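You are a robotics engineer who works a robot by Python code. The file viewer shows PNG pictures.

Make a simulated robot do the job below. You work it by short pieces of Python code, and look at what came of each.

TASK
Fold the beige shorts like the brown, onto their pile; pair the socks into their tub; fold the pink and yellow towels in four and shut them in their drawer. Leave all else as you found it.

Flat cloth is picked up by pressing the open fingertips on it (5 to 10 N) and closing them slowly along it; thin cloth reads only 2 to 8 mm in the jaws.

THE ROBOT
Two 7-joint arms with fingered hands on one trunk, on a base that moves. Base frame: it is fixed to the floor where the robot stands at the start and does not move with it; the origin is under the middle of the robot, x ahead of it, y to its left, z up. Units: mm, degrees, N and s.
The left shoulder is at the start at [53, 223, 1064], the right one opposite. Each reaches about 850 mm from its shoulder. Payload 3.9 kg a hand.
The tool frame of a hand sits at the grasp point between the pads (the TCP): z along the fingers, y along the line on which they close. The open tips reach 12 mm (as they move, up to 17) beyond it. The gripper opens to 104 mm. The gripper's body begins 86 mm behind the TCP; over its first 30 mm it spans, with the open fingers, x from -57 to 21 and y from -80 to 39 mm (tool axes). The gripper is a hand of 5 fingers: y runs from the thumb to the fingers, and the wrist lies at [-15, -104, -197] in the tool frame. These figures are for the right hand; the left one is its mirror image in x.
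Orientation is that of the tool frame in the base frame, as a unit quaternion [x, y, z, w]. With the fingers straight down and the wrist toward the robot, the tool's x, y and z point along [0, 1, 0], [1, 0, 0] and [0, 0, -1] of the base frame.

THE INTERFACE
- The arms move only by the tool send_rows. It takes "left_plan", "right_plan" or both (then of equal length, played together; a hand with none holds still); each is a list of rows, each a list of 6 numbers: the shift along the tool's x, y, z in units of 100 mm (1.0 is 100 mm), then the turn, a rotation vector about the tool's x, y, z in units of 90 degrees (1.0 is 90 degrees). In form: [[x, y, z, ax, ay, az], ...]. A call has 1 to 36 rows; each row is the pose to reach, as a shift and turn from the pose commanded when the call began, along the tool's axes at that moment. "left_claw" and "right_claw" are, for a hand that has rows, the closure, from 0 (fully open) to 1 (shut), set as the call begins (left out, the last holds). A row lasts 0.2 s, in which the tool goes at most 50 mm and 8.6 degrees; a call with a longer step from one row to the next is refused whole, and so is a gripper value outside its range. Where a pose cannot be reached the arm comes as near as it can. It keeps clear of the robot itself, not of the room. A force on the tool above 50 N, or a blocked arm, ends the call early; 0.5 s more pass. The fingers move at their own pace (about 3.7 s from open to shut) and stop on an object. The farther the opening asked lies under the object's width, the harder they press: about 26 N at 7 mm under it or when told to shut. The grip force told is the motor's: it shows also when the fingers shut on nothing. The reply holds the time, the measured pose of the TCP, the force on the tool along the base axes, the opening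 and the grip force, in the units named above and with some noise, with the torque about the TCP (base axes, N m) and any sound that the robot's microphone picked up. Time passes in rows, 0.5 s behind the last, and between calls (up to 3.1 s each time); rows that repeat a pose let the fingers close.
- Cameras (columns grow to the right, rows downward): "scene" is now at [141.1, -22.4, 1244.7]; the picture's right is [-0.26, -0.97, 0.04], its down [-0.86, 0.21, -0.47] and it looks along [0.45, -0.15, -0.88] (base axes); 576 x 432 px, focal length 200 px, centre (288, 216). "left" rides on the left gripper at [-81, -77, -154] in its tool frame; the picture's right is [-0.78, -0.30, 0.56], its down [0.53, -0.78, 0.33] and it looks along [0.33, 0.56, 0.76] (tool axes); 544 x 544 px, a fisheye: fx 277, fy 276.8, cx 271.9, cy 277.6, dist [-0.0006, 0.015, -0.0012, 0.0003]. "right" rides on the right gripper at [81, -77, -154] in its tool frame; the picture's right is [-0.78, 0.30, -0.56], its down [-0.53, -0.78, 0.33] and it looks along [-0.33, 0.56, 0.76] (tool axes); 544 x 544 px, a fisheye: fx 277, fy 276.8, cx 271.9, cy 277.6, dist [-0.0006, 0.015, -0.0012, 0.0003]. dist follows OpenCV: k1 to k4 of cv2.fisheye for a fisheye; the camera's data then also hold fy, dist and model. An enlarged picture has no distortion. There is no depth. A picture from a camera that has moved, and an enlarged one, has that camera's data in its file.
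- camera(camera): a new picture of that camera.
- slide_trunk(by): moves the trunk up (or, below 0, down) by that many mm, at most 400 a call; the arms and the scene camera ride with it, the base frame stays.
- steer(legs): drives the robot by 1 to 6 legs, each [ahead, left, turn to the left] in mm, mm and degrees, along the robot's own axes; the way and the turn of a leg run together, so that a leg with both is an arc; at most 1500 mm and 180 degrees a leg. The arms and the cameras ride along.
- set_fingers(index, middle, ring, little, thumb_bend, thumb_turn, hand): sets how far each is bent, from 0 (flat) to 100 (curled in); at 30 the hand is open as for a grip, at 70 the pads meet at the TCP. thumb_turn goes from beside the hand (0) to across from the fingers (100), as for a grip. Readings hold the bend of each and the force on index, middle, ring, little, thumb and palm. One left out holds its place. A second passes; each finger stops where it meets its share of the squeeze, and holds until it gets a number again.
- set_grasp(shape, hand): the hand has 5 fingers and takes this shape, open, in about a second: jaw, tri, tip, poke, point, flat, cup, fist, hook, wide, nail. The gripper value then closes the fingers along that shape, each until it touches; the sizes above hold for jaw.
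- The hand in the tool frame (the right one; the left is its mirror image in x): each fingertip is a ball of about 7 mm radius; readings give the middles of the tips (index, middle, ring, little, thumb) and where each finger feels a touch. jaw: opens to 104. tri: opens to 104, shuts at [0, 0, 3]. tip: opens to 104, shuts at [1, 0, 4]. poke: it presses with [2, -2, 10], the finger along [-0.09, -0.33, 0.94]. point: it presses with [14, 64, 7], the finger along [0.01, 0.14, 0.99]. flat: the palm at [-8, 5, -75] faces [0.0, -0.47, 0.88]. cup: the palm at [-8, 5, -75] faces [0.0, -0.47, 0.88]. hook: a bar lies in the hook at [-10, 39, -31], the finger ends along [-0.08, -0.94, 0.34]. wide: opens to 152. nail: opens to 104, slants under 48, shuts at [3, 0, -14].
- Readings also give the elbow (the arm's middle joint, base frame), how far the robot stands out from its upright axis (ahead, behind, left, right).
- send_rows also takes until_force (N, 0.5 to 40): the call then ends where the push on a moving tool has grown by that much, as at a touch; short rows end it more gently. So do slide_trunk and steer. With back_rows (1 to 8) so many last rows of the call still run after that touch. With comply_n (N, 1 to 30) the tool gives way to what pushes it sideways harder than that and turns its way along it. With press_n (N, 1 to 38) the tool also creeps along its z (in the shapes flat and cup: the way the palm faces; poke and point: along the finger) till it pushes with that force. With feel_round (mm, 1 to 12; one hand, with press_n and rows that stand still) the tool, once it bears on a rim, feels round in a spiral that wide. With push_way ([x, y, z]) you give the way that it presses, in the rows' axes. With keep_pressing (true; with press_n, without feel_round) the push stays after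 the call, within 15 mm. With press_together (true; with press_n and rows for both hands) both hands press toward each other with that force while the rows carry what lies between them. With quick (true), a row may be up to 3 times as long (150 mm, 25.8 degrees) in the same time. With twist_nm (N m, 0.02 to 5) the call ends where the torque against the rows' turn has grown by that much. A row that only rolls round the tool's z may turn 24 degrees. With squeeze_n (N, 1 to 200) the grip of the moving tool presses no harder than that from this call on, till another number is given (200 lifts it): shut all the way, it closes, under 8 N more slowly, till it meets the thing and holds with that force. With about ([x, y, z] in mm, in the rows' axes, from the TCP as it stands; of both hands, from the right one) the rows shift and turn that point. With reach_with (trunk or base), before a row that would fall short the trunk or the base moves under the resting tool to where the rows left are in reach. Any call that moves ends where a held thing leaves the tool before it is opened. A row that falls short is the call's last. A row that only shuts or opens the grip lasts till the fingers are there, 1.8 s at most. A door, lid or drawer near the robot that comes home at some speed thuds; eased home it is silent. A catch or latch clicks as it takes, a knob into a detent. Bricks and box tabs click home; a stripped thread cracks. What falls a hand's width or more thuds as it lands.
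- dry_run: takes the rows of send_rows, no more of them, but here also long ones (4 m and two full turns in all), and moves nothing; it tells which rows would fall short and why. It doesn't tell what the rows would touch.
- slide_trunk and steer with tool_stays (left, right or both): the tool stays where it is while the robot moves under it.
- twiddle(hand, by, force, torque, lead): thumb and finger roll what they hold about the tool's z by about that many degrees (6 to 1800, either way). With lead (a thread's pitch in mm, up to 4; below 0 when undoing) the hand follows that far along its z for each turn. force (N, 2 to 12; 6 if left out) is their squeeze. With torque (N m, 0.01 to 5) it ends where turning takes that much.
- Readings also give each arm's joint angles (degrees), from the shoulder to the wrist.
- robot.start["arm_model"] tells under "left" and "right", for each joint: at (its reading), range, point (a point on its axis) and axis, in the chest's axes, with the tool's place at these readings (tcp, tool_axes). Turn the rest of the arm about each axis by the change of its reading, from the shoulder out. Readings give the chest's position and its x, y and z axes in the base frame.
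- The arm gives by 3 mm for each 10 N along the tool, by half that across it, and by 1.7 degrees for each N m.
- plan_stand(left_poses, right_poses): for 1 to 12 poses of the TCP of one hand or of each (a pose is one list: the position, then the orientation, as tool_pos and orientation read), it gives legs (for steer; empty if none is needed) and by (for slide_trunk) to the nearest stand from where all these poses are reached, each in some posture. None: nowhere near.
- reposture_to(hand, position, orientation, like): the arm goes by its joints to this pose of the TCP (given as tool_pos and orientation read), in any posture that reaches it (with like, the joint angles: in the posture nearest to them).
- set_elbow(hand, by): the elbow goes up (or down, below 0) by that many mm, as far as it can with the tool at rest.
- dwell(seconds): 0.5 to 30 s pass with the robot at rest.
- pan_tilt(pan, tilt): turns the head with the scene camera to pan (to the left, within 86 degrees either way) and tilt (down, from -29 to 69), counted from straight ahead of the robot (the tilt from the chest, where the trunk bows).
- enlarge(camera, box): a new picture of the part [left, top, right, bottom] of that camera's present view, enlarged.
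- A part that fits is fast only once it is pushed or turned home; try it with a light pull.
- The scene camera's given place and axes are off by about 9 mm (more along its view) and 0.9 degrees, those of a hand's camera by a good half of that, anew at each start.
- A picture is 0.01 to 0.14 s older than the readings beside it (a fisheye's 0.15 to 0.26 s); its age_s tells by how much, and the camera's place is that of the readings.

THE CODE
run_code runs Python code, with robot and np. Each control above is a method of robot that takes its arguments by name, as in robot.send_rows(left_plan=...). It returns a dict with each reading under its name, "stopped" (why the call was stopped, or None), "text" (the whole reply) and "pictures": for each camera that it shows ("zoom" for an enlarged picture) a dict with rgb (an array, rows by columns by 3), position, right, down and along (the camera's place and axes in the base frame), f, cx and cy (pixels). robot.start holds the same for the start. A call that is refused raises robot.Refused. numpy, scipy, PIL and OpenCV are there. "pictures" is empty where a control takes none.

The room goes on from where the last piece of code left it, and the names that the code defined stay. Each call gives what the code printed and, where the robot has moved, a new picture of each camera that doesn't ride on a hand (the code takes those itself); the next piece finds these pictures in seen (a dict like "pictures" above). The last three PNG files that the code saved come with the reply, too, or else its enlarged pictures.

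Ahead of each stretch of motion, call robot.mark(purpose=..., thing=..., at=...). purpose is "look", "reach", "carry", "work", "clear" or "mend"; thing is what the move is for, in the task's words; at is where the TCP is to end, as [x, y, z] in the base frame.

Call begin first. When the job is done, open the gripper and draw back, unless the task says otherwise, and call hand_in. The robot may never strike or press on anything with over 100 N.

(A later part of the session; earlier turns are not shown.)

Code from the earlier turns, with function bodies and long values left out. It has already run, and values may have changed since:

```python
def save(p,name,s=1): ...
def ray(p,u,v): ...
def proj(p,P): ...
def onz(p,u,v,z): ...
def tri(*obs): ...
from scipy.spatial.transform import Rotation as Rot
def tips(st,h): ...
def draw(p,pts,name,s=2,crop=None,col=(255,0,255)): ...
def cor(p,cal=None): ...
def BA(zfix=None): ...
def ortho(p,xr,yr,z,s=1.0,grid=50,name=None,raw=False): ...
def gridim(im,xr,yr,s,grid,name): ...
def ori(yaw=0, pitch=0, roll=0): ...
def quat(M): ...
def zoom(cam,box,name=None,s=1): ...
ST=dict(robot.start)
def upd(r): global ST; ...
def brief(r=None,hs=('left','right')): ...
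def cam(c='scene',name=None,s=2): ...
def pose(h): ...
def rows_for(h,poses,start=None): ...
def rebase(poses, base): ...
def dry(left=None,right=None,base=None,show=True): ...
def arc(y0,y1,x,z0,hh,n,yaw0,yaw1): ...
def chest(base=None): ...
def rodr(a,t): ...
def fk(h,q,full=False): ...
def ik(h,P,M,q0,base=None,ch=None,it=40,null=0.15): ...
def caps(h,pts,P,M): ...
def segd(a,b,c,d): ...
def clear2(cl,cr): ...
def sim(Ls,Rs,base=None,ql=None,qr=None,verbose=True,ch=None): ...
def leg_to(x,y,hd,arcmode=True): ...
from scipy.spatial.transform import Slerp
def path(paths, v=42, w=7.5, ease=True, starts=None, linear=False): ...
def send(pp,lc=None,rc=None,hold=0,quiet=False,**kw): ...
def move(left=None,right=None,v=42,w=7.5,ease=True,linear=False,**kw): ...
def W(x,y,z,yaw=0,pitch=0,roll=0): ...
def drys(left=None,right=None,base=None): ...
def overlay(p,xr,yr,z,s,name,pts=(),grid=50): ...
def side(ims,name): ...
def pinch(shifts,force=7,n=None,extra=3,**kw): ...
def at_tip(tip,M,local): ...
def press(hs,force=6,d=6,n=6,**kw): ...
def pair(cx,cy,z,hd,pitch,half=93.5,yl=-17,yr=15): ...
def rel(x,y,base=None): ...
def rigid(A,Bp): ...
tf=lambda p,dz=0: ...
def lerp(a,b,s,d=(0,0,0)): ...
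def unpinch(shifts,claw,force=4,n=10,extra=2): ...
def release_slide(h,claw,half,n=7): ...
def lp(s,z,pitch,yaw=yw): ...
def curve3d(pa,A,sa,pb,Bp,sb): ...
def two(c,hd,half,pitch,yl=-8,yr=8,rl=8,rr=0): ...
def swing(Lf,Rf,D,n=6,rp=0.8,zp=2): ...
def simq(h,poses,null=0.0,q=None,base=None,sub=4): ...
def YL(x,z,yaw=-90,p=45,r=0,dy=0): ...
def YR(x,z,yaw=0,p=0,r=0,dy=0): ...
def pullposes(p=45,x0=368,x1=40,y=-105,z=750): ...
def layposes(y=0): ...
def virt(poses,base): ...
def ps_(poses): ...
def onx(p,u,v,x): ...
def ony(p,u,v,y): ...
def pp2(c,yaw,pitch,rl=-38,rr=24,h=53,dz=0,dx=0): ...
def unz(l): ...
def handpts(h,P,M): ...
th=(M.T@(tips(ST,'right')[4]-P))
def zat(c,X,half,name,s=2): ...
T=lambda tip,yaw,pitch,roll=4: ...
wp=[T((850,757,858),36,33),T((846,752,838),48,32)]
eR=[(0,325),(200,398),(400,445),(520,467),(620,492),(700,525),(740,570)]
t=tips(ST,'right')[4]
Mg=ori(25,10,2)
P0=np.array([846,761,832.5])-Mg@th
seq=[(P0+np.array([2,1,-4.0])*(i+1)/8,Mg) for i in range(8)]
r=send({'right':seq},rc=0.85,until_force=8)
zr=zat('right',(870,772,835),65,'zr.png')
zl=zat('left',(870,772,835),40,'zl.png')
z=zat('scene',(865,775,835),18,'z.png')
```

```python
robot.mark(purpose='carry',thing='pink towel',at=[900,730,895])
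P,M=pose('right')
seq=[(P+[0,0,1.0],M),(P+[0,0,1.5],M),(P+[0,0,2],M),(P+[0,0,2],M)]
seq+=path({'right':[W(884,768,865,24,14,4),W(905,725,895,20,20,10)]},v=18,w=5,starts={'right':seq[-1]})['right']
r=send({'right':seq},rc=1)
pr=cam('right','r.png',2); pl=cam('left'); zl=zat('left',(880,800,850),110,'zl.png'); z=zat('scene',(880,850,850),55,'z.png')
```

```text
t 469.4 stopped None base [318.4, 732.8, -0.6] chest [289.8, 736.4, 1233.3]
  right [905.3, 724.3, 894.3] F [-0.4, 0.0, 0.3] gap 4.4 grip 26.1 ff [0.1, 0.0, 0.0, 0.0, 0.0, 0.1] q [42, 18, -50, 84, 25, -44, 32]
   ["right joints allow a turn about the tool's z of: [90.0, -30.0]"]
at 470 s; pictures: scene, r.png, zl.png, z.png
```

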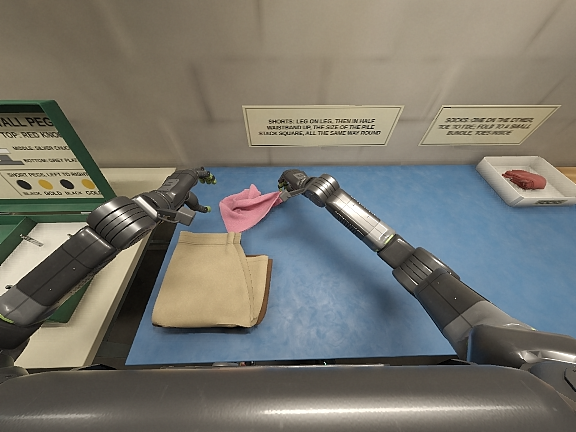

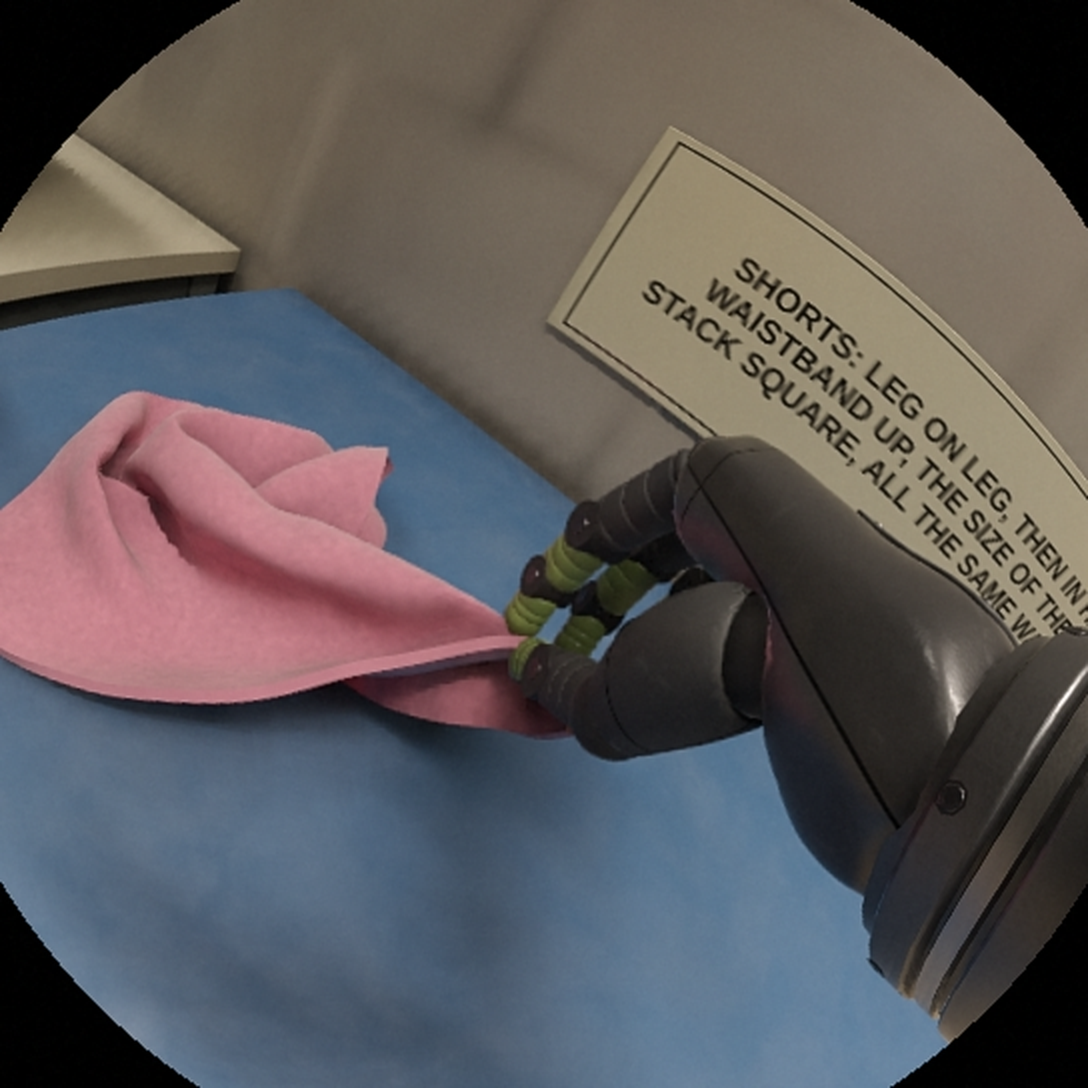

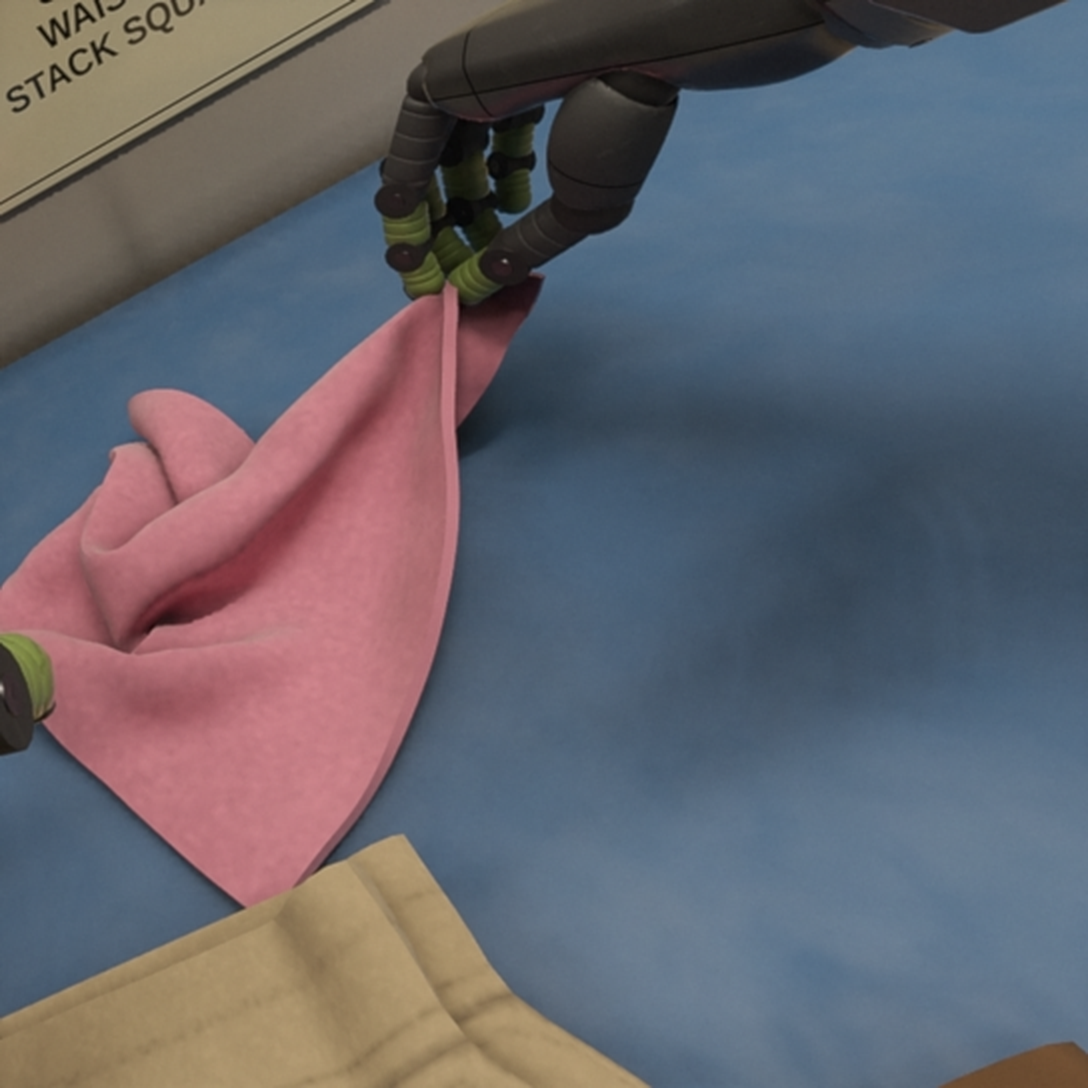

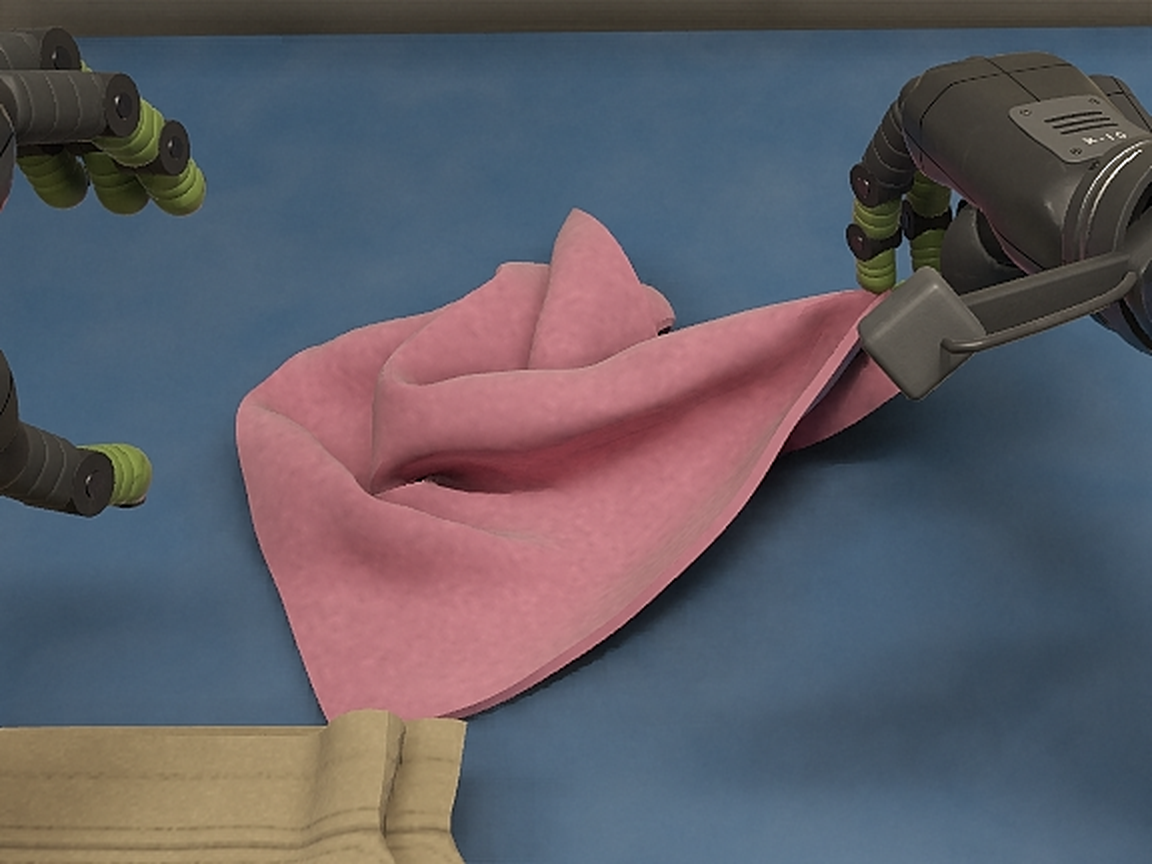

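```python
robot.mark(purpose='carry',thing='pink towel',at=[935,540,880])
pp=path({'right':[W(945,650,888,15,20,10),W(935,540,880,10,22,12)]},v=26)
simq('right',pp['right'][-1:])
r=send(pp)
z=zat('scene',(850,700,830),80,'z.png')
```

```text
r 0 [39, 36, -45, 81, 39, -31, 26] [504, 329, 1029]
t 471.8 stopped None base [318.4, 732.8, -0.6] chest [289.5, 735.4, 1234.3]
  right [933.7, 539.4, 880.3] F [-0.1, 0.0, 0.3] gap 4.3 grip 26.3 ff [0.0, 0.0, 0.0, 0.1, 0.1, 0.0] q [38, 36, -45, 82, 38, -31, 27]
   ["right joints allow a turn about the tool's z of: [160.0, -10.0]"]
at 472 s; pictures: scene, z.png
```

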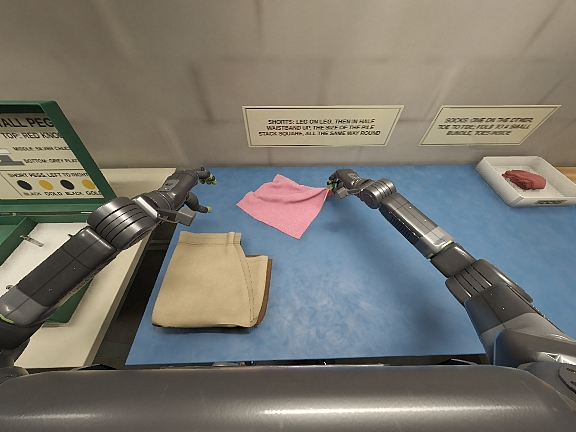

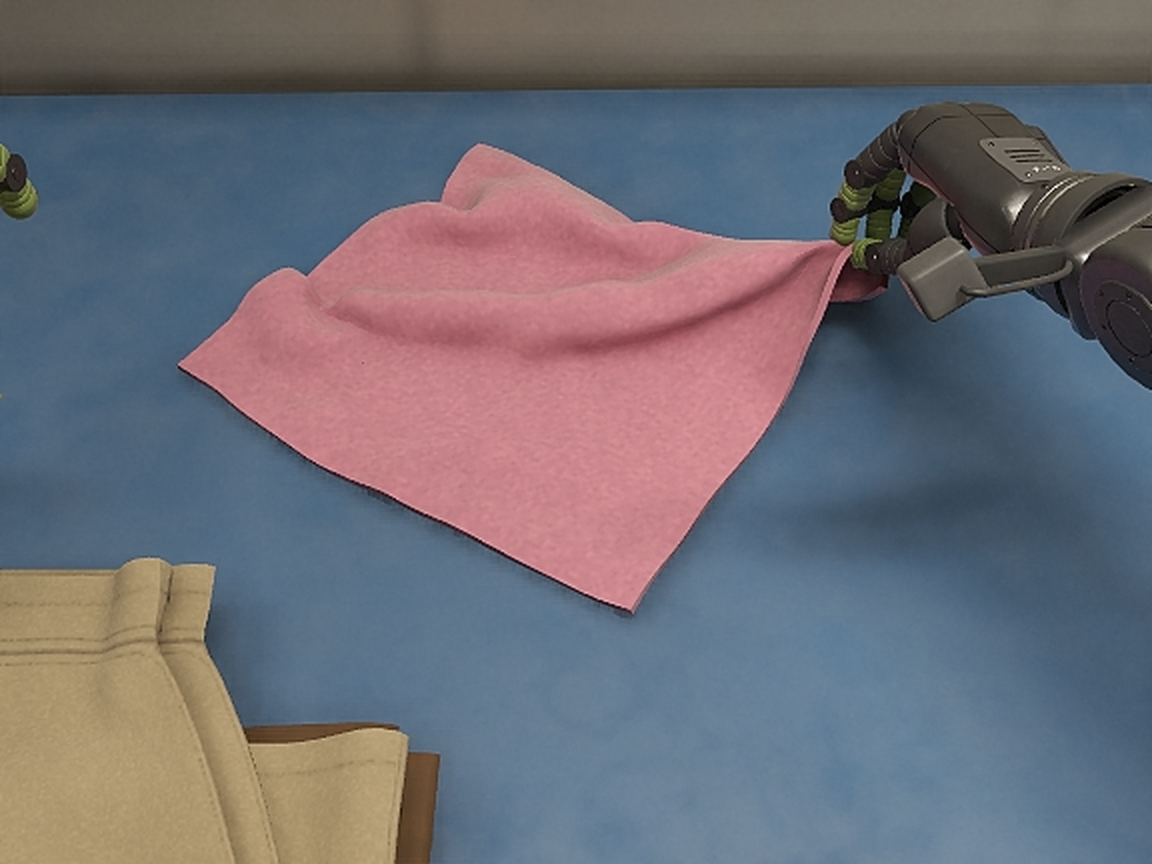

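```python
robot.mark(purpose='carry',thing='pink towel',at=[490,110,880])
r=upd(robot.steer(legs=[[-62,-140,0],[-105,-115,0],[-275,-180,0]])); brief(r)
z=zat('scene',(600,280,830),85,'z.png')
```

```text
t 476.5 stopped None base [-126.2, 304.3, -1.1] chest [-154.6, 305.2, 1234.2]
  left [324.9, 496.2, 1029.4] F [-0.6, 0.6, 0.1] gap 60.4 grip 0.1 ff [0.1, 0.0, 0.0, 0.1, 0.0, 0.1] q [16, 54, -23, 135, 22, -57, 53]
  right [488.1, 104.0, 880.4] F [-0.1, 0.0, 0.2] gap 4.3 grip 25.7 ff [0.0, 0.1, 0.0, 0.1, 0.0, 0.0] q [38, 36, -45, 82, 38, -31, 27]
at 477 s; pictures: scene, z.png
```

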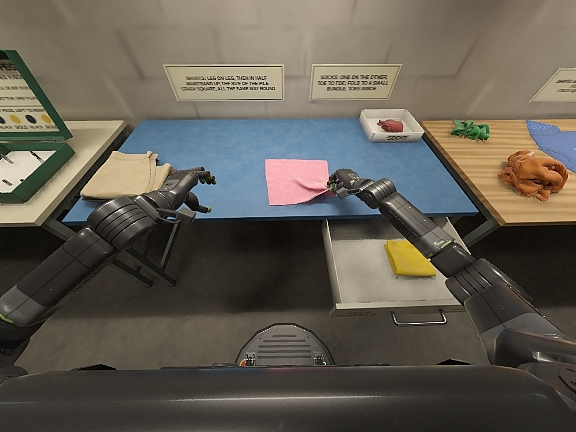

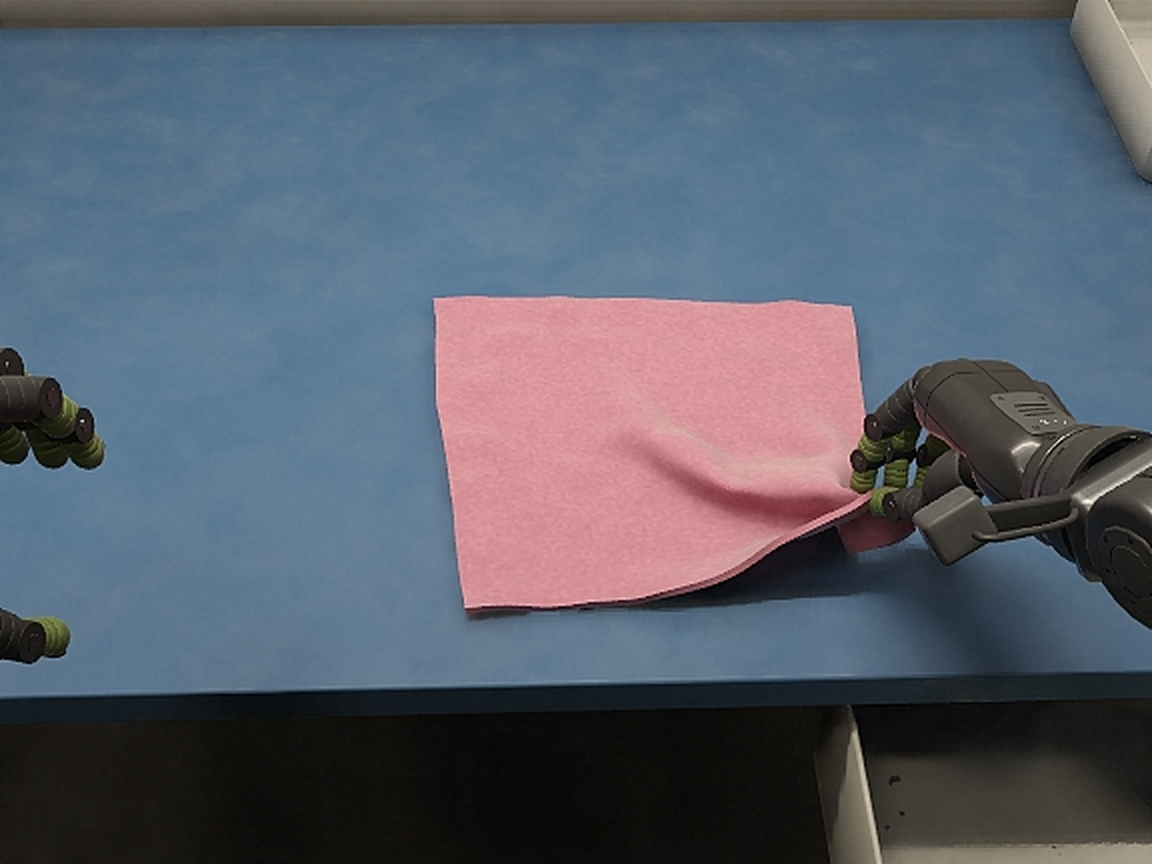

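```python
c=cor(z)
for n,u,v in[('A',465,607),('D',433,298),('C',852,306),('AB',640,598),('BC',864,412)]: print(n,onz(c,u/2,v/2,825).round())
print([onz(c,u/2,v/2,820).round().tolist() for u,v in[(100,692),(500,684),(900,675)]])
pr=cam('right','r.png',2); pl=cam('left','l.png',2)
print(onz(cor(pl),*proj(cor(pl),onz(c,465/2,607/2,825)),825), np.round(proj(cor(pl),onz(c,465/2,607/2,825))*2))
```

```text
A [458. 349. 825.]
D [747. 378. 825.]
C [731.  80. 825.]
AB [462. 246. 825.]
BC [620.  88. 825.]
[[405.0, 552.0, 820.0], [405.0, 328.0, 820.0], [405.0, 100.0, 820.0]]
[457.91957595 348.68368944 825.        ] [827. 625.]
at 477 s; pictures: r.png, l.png
```

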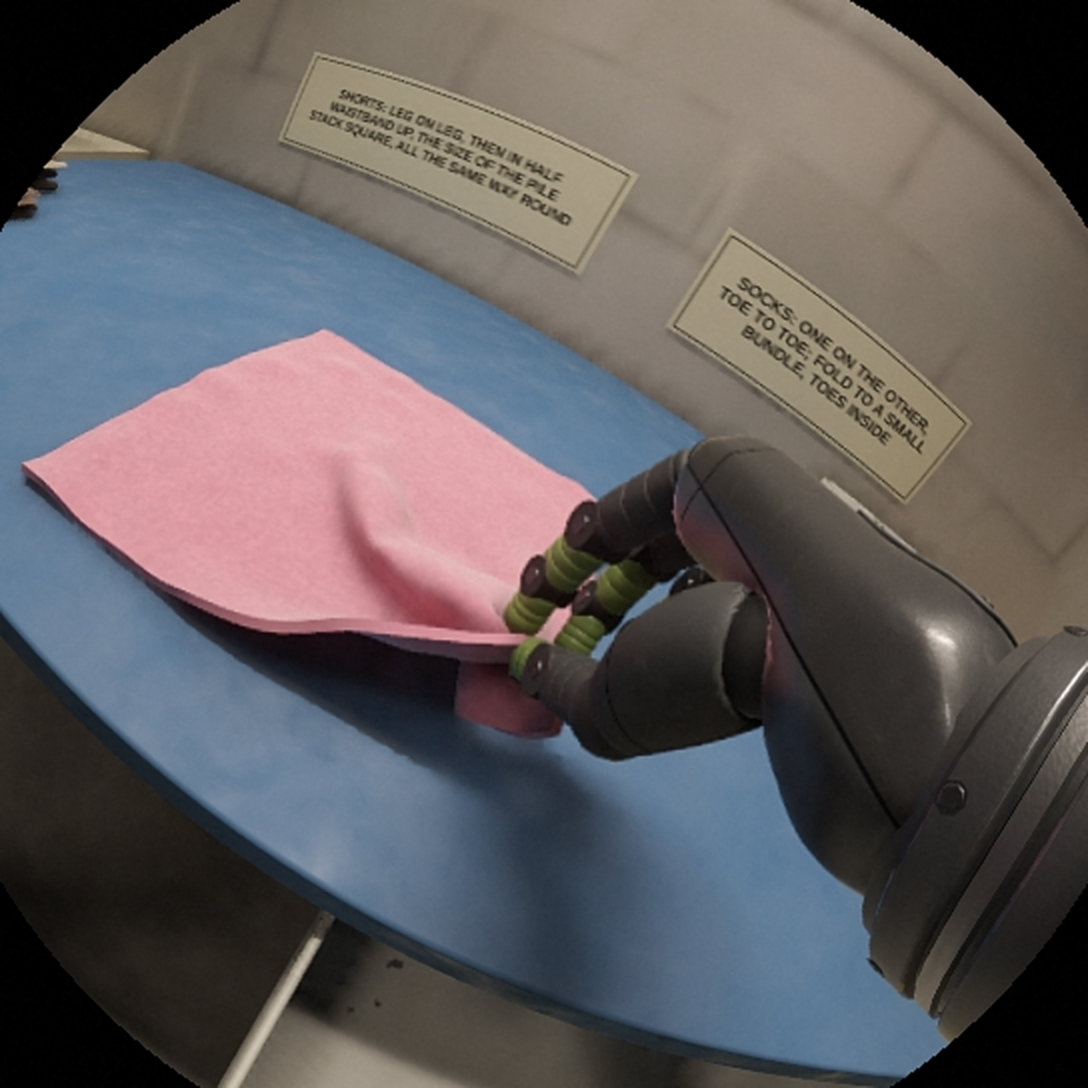

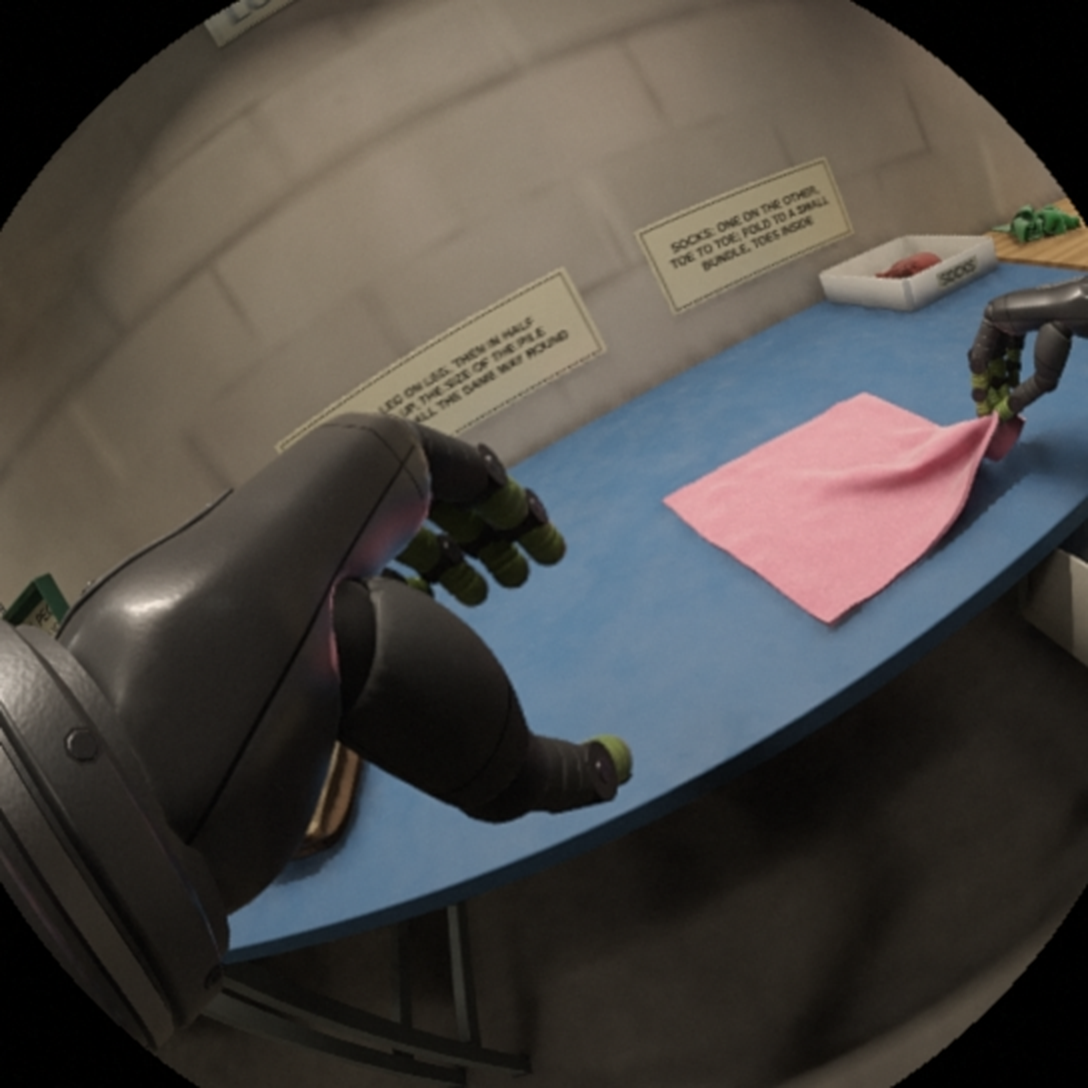

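```python
P,M=pose('left'); thl=(M.T@(tips(ST,'left')[4]-P)); print(thl)
thl=th*[-1,1,1]
TL=lambda tip,yaw,pitch,roll=-10: at_tip(tip,ori(yaw,pitch,roll),thl)
Ls=[W(320,400,930,-15,33,-12),TL((342,280,800),-20,42,-12)]
Rs=[W(432,62,862,6,28,12),W(377,24,840,2,36,10)]
pp=path({'left':Ls,'right':Rs},v=30,w=6)
simq('left',pp['left']); simq('right',pp['right']); drys(pp['left'],pp['right'])
```

```text
[  0.2 -38.4   3. ]
l 0 [15, 52, -24, 135, 19, -56, 53] [-38, 782, 1039]
l 0 [13, 49, -27, 133, 14, -53, 52] [-43, 769, 1022]
l 0 [11, 46, -30, 131, 9, -49, 50] [-47, 755, 1005]
l 0 [10, 42, -32, 128, 5, -46, 49] [-50, 740, 991]
l 0 [9, 39, -35, 125, 2, -42, 48] [-53, 724, 977]
l 0 [8, 35, -36, 121, -3, -38, 47] [-57, 705, 963]
l 0 [7, 30, -38, 117, -8, -34, 47] [-61, 682, 949]
l 0 [7, 26, -38, 111, -12, -29, 47] [-62, 659, 937]
l 0 [7, 21, -39, 105, -15, -24, 46] [-60, 634, 928]
l 0 [7, 16, -38, 99, -19, -19, 46] [-58, 608, 920]
l 0 [8, 12, -37, 93, -22, -15, 46] [-54, 585, 916]
l 0 [8, 10, -37, 90, -23, -13, 46] [-53, 574, 915]
r 0 [36, 37, -44, 83, 37, -30, 27] [47, -107, 1025]
r 0 [33, 39, -42, 86, 34, -29, 29] [31, -115, 1020]
r 0 [29, 40, -40, 88, 31, -27, 31] [15, -121, 1015]
r 0 [25, 41, -37, 90, 28, -26, 33] [-1, -125, 1010]
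r 0 [22, 42, -35, 92, 25, -24, 34] [-17, -129, 1005]
r 0 [18, 42, -32, 94, 22, -23, 35] [-33, -129, 999]
r 0 [14, 41, -28, 95, 19, -21, 36] [-49, -128, 993]
r 0 [10, 41, -25, 96, 16, -20, 36] [-65, -125, 987]
r 0 [6, 40, -22, 97, 13, -18, 37] [-80, -121, 981]
r 0 [3, 38, -19, 98, 11, -17, 37] [-94, -116, 975]
r 0 [0, 37, -17, 99, 9, -15, 36] [-105, -111, 970]
r 0 [-1, 37, -16, 99, 8, -15, 36] [-109, -109, 968]
every row is in reach
at 477 s; pictures: scene
```

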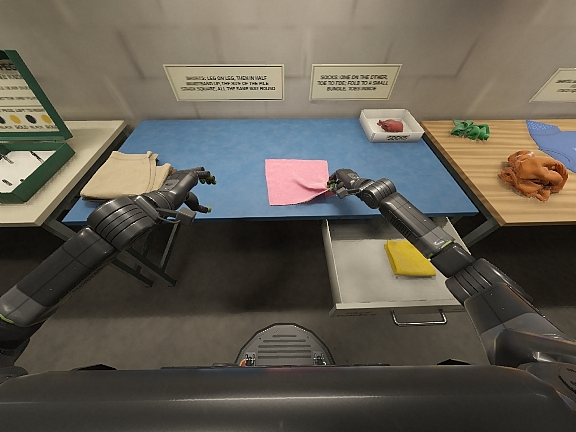

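```python
robot.mark(purpose='carry',thing='pink towel',at=[377,24,840])
Ls=[W(320,400,930,-15,31,-12),TL((340,280,803),-20,38,-12)]
Rs=[W(432,62,862,6,27,12),W(377,24,840,2,33,10)]
r=move(left=Ls,right=Rs,v=30,w=6,lc=0.5)
z=zat('scene',(450,150,830),70,'z.png'); pr=cam('right','r.png',2); pl=cam('left','l.png',2)
```

```text
t 480.1 stopped None base [-126.2, 304.3, -1.1] chest [-154.7, 304.1, 1234.2]
  left [364.1, 272.8, 825.5] F [-0.7, 0.4, -0.1] gap 52.0 grip 0.2 ff [0.0, 0.1, 0.0, 0.0, 0.0, 0.1] q [11, 13, -40, 92, -17, -20, 45]
  right [377.4, 23.9, 839.8] F [0.2, 0.0, 0.3] gap 3.7 grip 26.4 ff [0.0, 0.1, 0.1, 0.1, 0.0, 0.0] q [1, 39, -18, 100, 10, -19, 38]
   ["left joints allow a turn about the tool's z of: [310.0, -20.0]", "right joints allow a turn about the tool's z of: [60.0, -290.0]"]
at 480 s; pictures: scene, z.png, r.png, l.png
```

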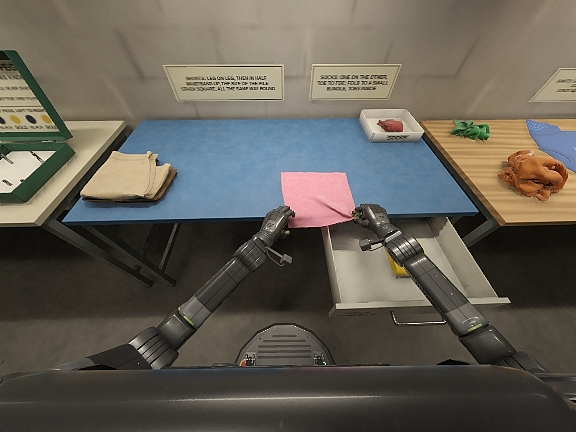

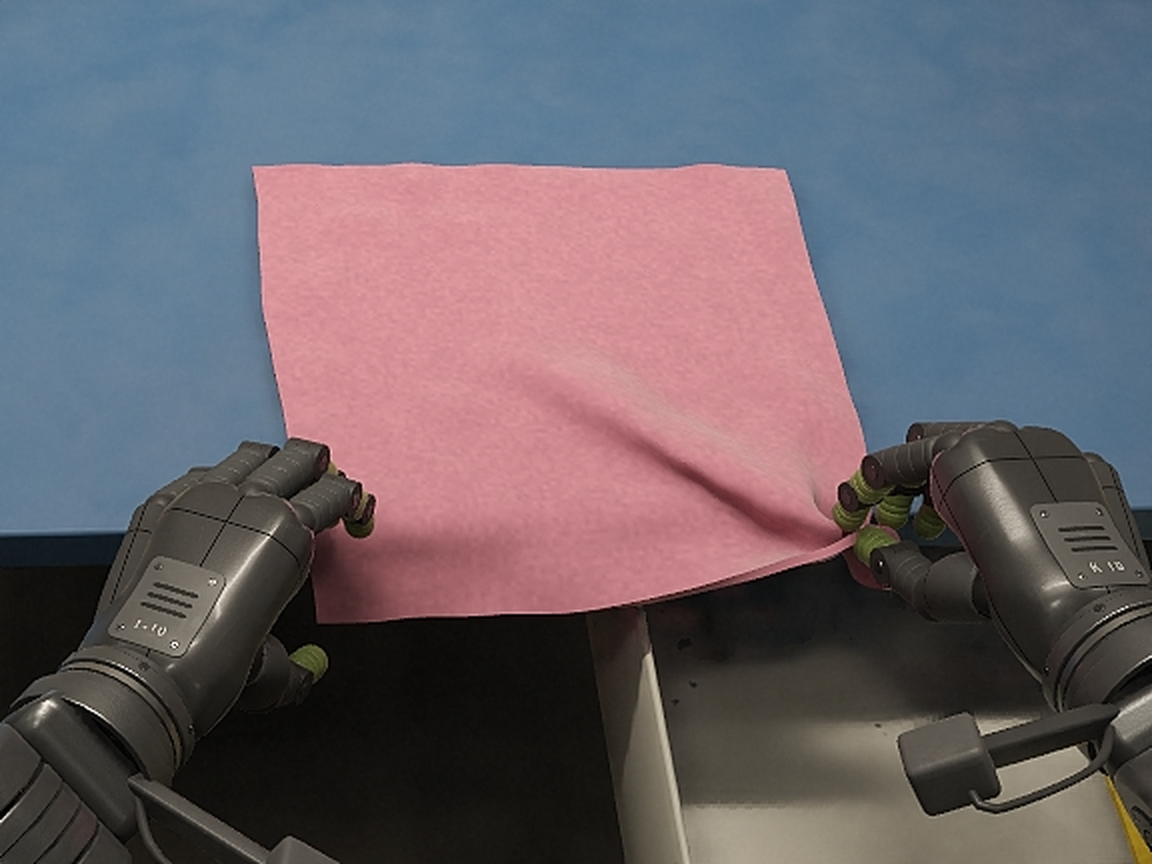

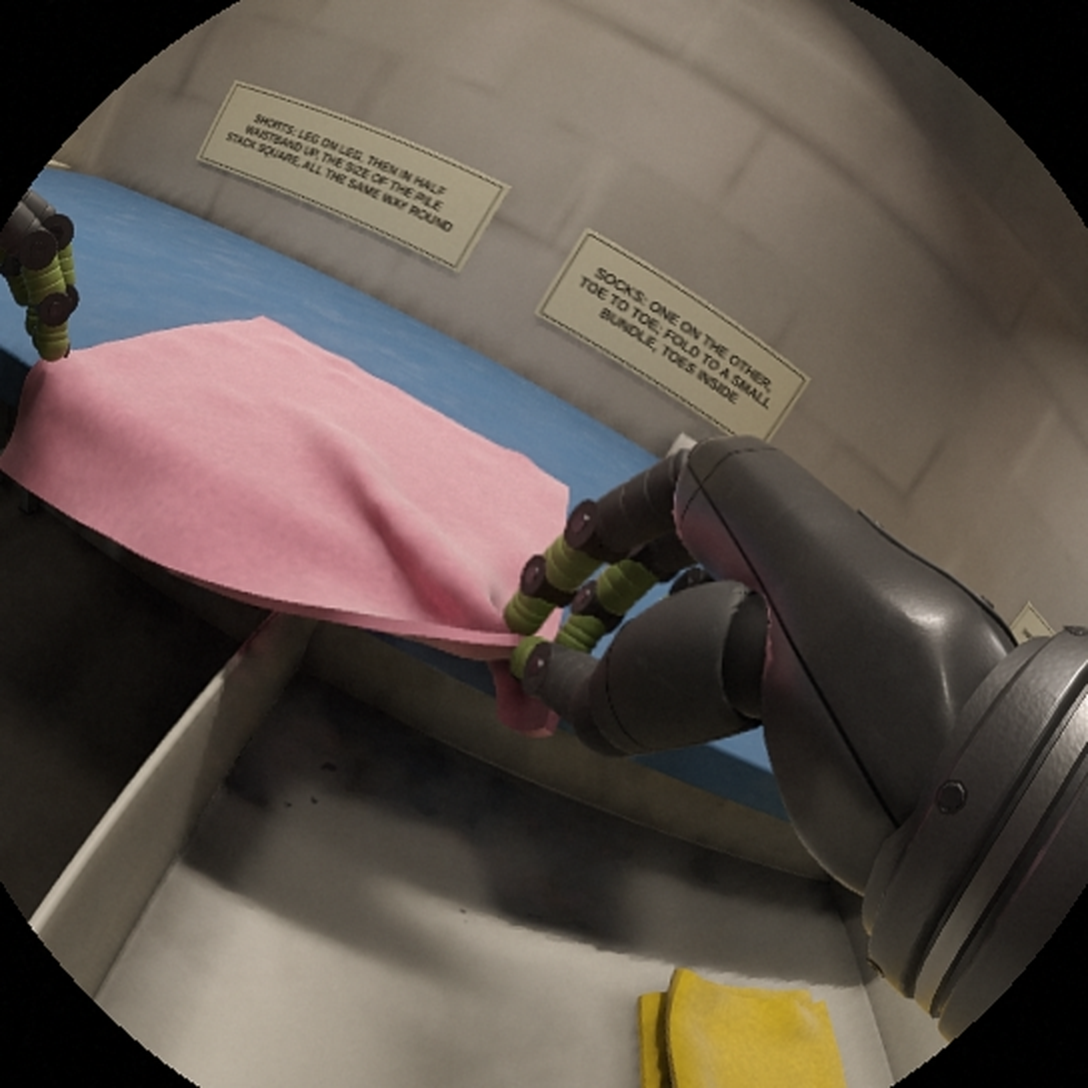

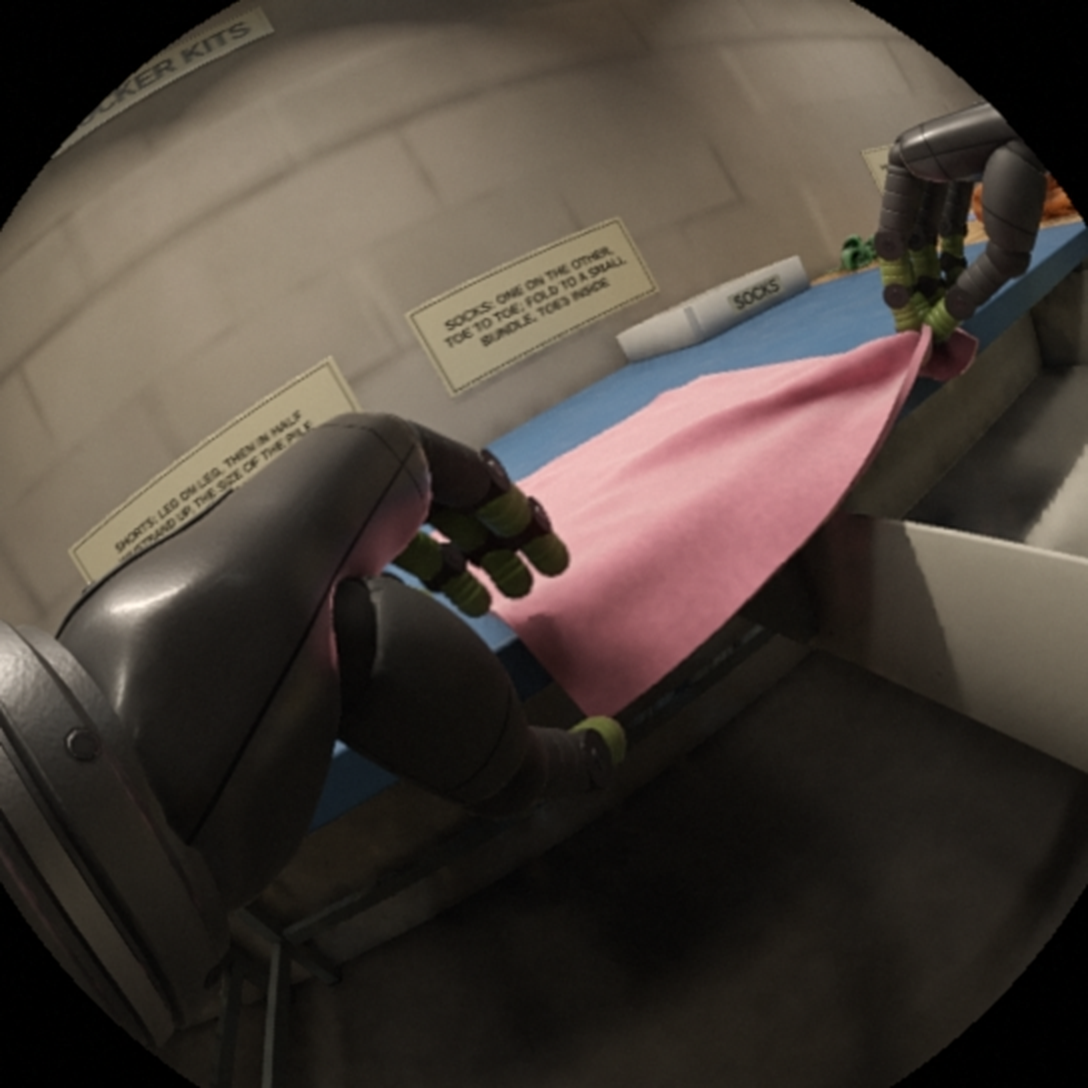

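```python
c=cor(z)
print('A',tri((c,317/2,622/2),(cor(pl),592/2,718/2)),tri((c,317/2,622/2),(cor(pr),0/2,466/2)))
for n,u,v in[('D',253,166),('C',786,169),('AD',285,430),('BC',866,455)]: print(n,onz(c,u/2,v/2,825).round())
print(tips(ST,'left').round().tolist(),tips(ST,'right').round().tolist())
zl=zat('left',(375,20,830),45,'zl.png'); zr=zat('right',(375,20,825),60,'zr.png'); z2=zat('scene',(380,20,830),14,'z2.png')
```

```text
A (array([368.3, 276.5, 793.7]), [0.2, 0.2]) (array([378.3, 276.2, 779.1]), [0.3, 0.3])
D [651. 303. 825.]
C [641.   8. 825.]
AD [459. 289. 825.]
BC [436.  11. 825.]
[[388.0, 257.0, 843.0], [395.0, 273.0, 840.0], [402.0, 288.0, 841.0], [404.0, 306.0, 849.0], [341.0, 281.0, 804.0]] [[386.0, 35.0, 842.0], [389.0, 14.0, 839.0], [385.0, -3.0, 837.0], [381.0, -19.0, 847.0], [375.0, 27.0, 838.0]]
at 480 s; pictures: zl.png, zr.png, z2.png
```

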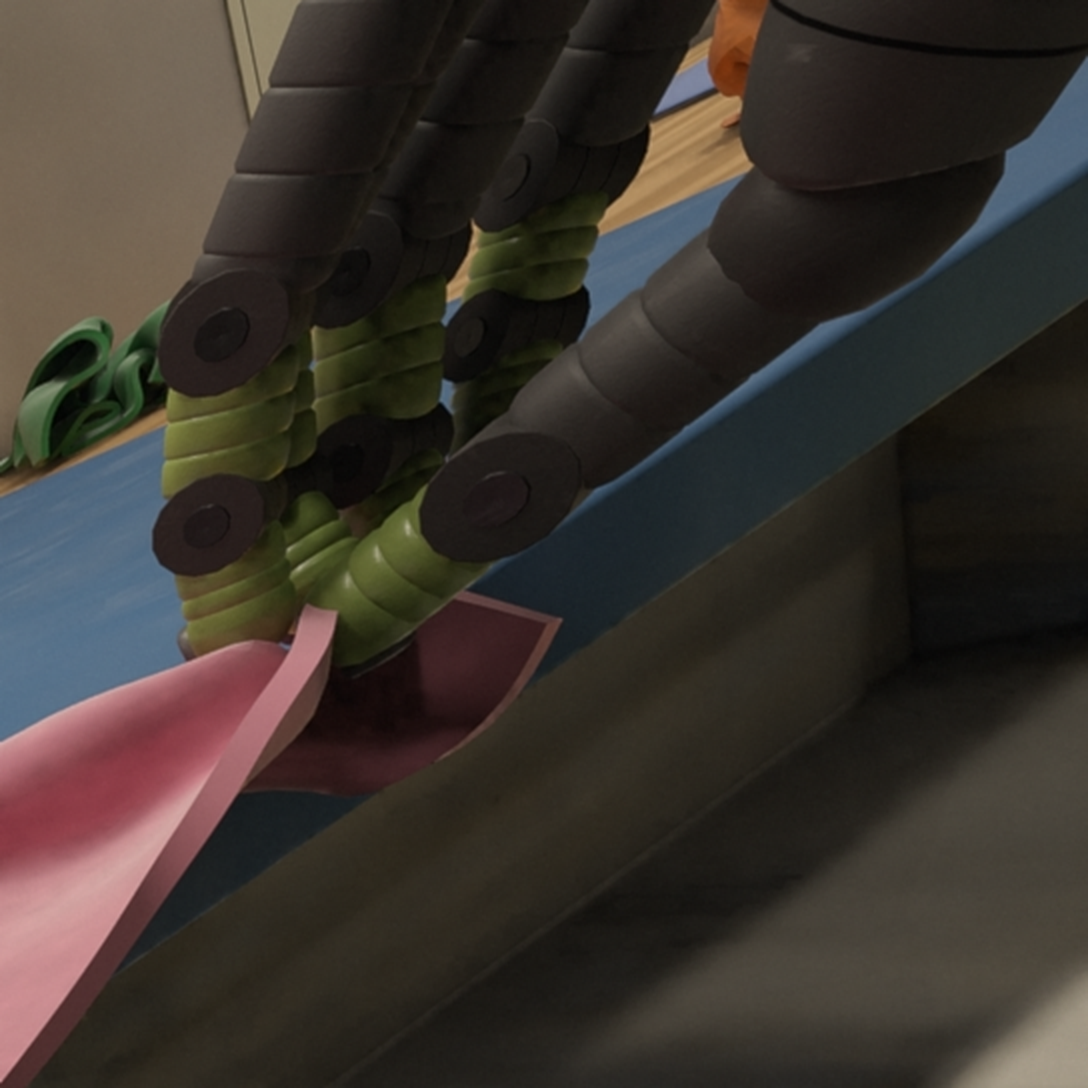

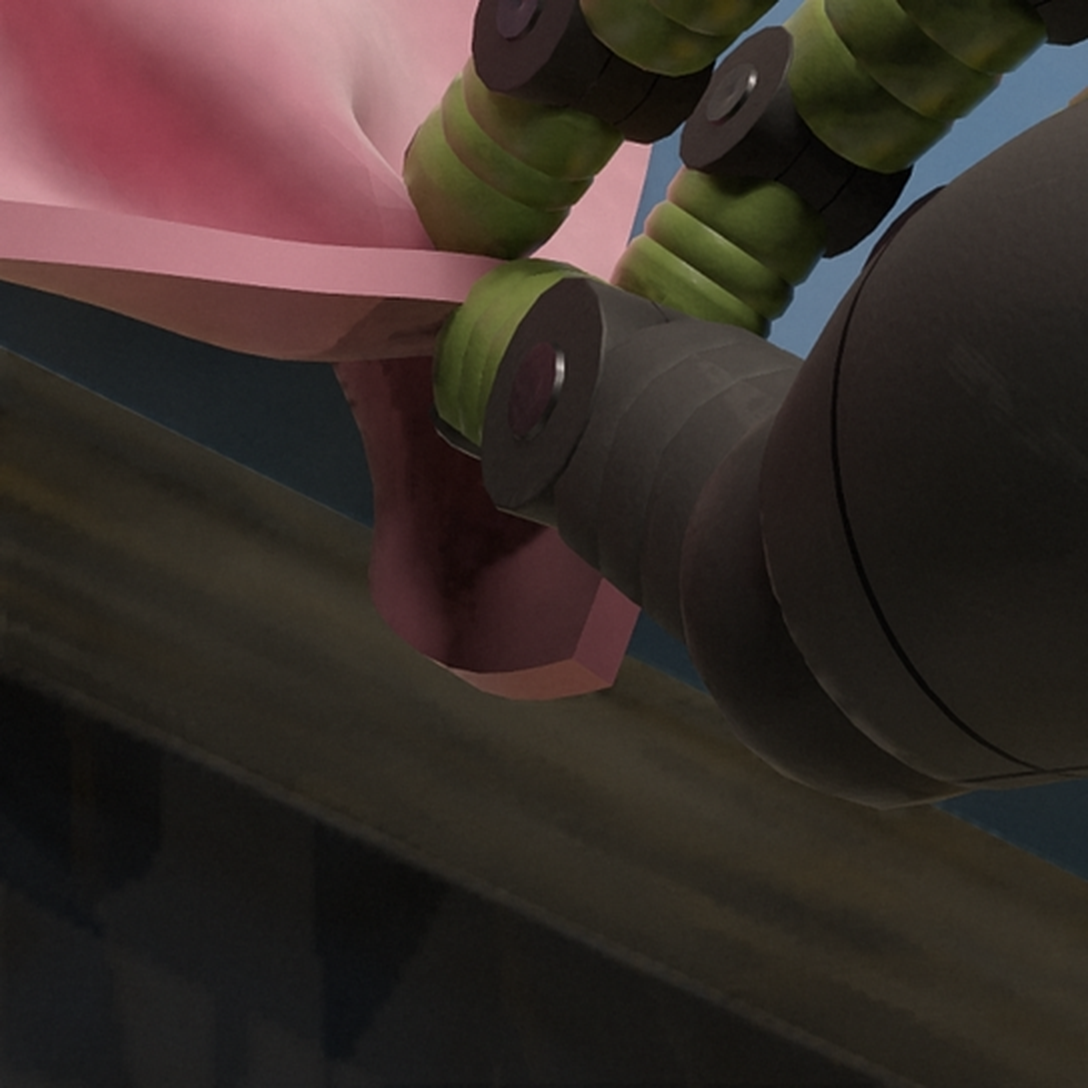

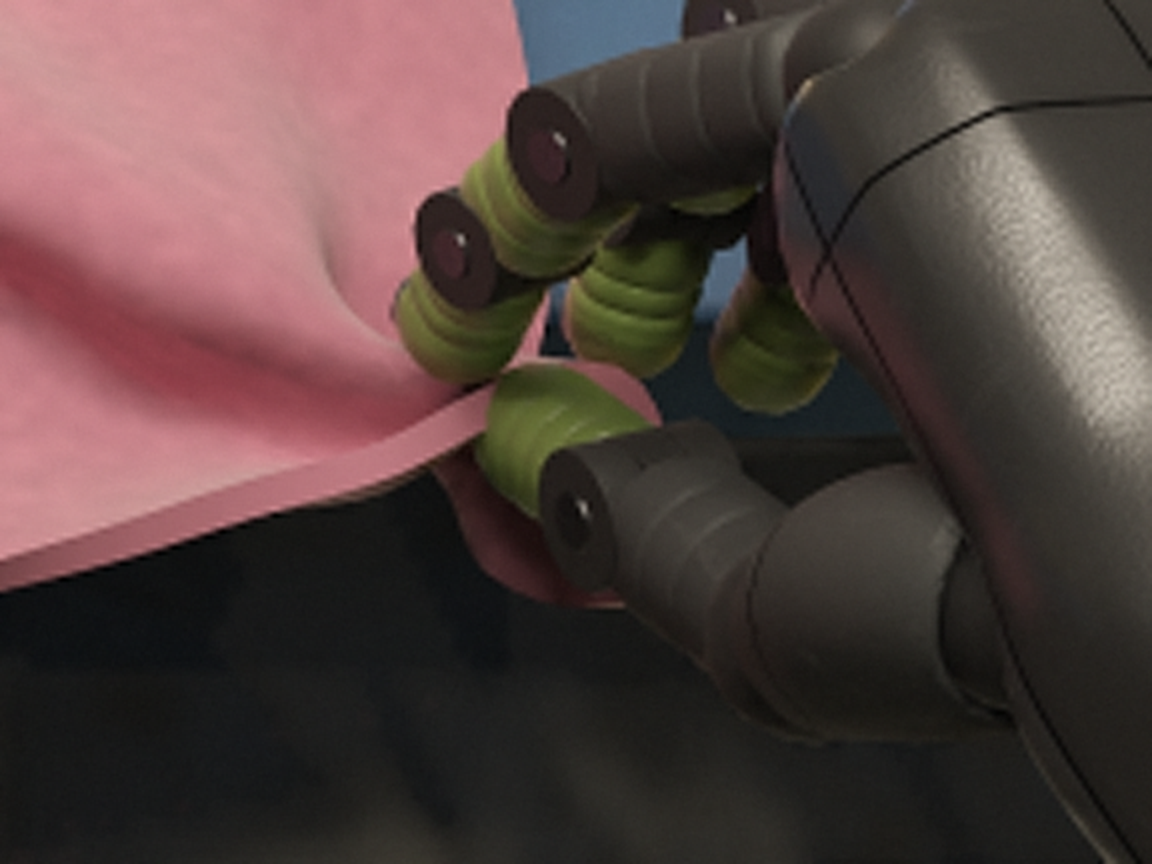

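```python
robot.mark(purpose='reach',thing='pink towel',at=[420,245,850])
tho=np.array([0,-52,2.5])
TO=lambda tip,yaw,pitch,roll: at_tip(tip,ori(yaw,pitch,roll),tho)
l0=pose('left'); r0=pose('right')
l1=TO((350,262,779),-16,39,-8); r1=TO((342,12,792),2,35,8)
def lin(a,b,n): 
    S=Slerp([0,1],Rot.from_matrix([a[1],b[1]])); return [(a[0]+(b[0]-a[0])*(i+1)/n,S((i+1)/n).as_matrix()) for i in range(n)]
Ls=lin(l0,l1,8); Rs=[r0]*3+lin(r0,r1,5)
l2=TO((386,257,781),-16,39,-8)
Ls+=lin(l1,l2,4); Rs+=lin(r1,r1,4)
r=send({'left':Ls,'right':Rs},lc=0.15,rc=0.15,until_force=8)
print(tips(ST,'left').round().tolist(),tips(ST,'right').round().tolist())
z=zat('scene',(400,140,810),62,'z.png'); pr=cam('right','r.png',2); pl=cam('left','l.png',2)
```

```text
t 484.4 stopped None base [-126.2, 304.3, -1.1] chest [-154.6, 303.5, 1234.2]
  left [422.5, 245.9, 815.6] F [-0.4, 0.7, 0.0] gap 85.1 grip 0.1 ff [0.1, 0.0, 0.0, 0.1, 0.0, 0.1] q [14, -2, -32, 77, -30, -17, 43]
  right [383.7, 13.5, 823.2] F [0.0, 0.0, 0.2] gap 87.6 grip 0.0 ff [0.1, 0.1, 0.0, 0.0, 0.1, 0.0] q [0, 35, -16, 96, 6, -15, 36]
   ["left joints allow a turn about the tool's z of: [320.0, 0.0]", "right joints allow a turn about the tool's z of: [50.0, -290.0]"]
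[[460.0, 228.0, 846.0], [467.0, 245.0, 843.0], [472.0, 259.0, 844.0], [467.0, 280.0, 855.0], [386.0, 256.0, 780.0]] [[427.0, 21.0, 850.0], [430.0, 4.0, 848.0], [428.0, -14.0, 849.0], [421.0, -30.0, 860.0], [343.0, 13.0, 791.0]]
at 484 s; pictures: scene, z.png, r.png, l.png
```

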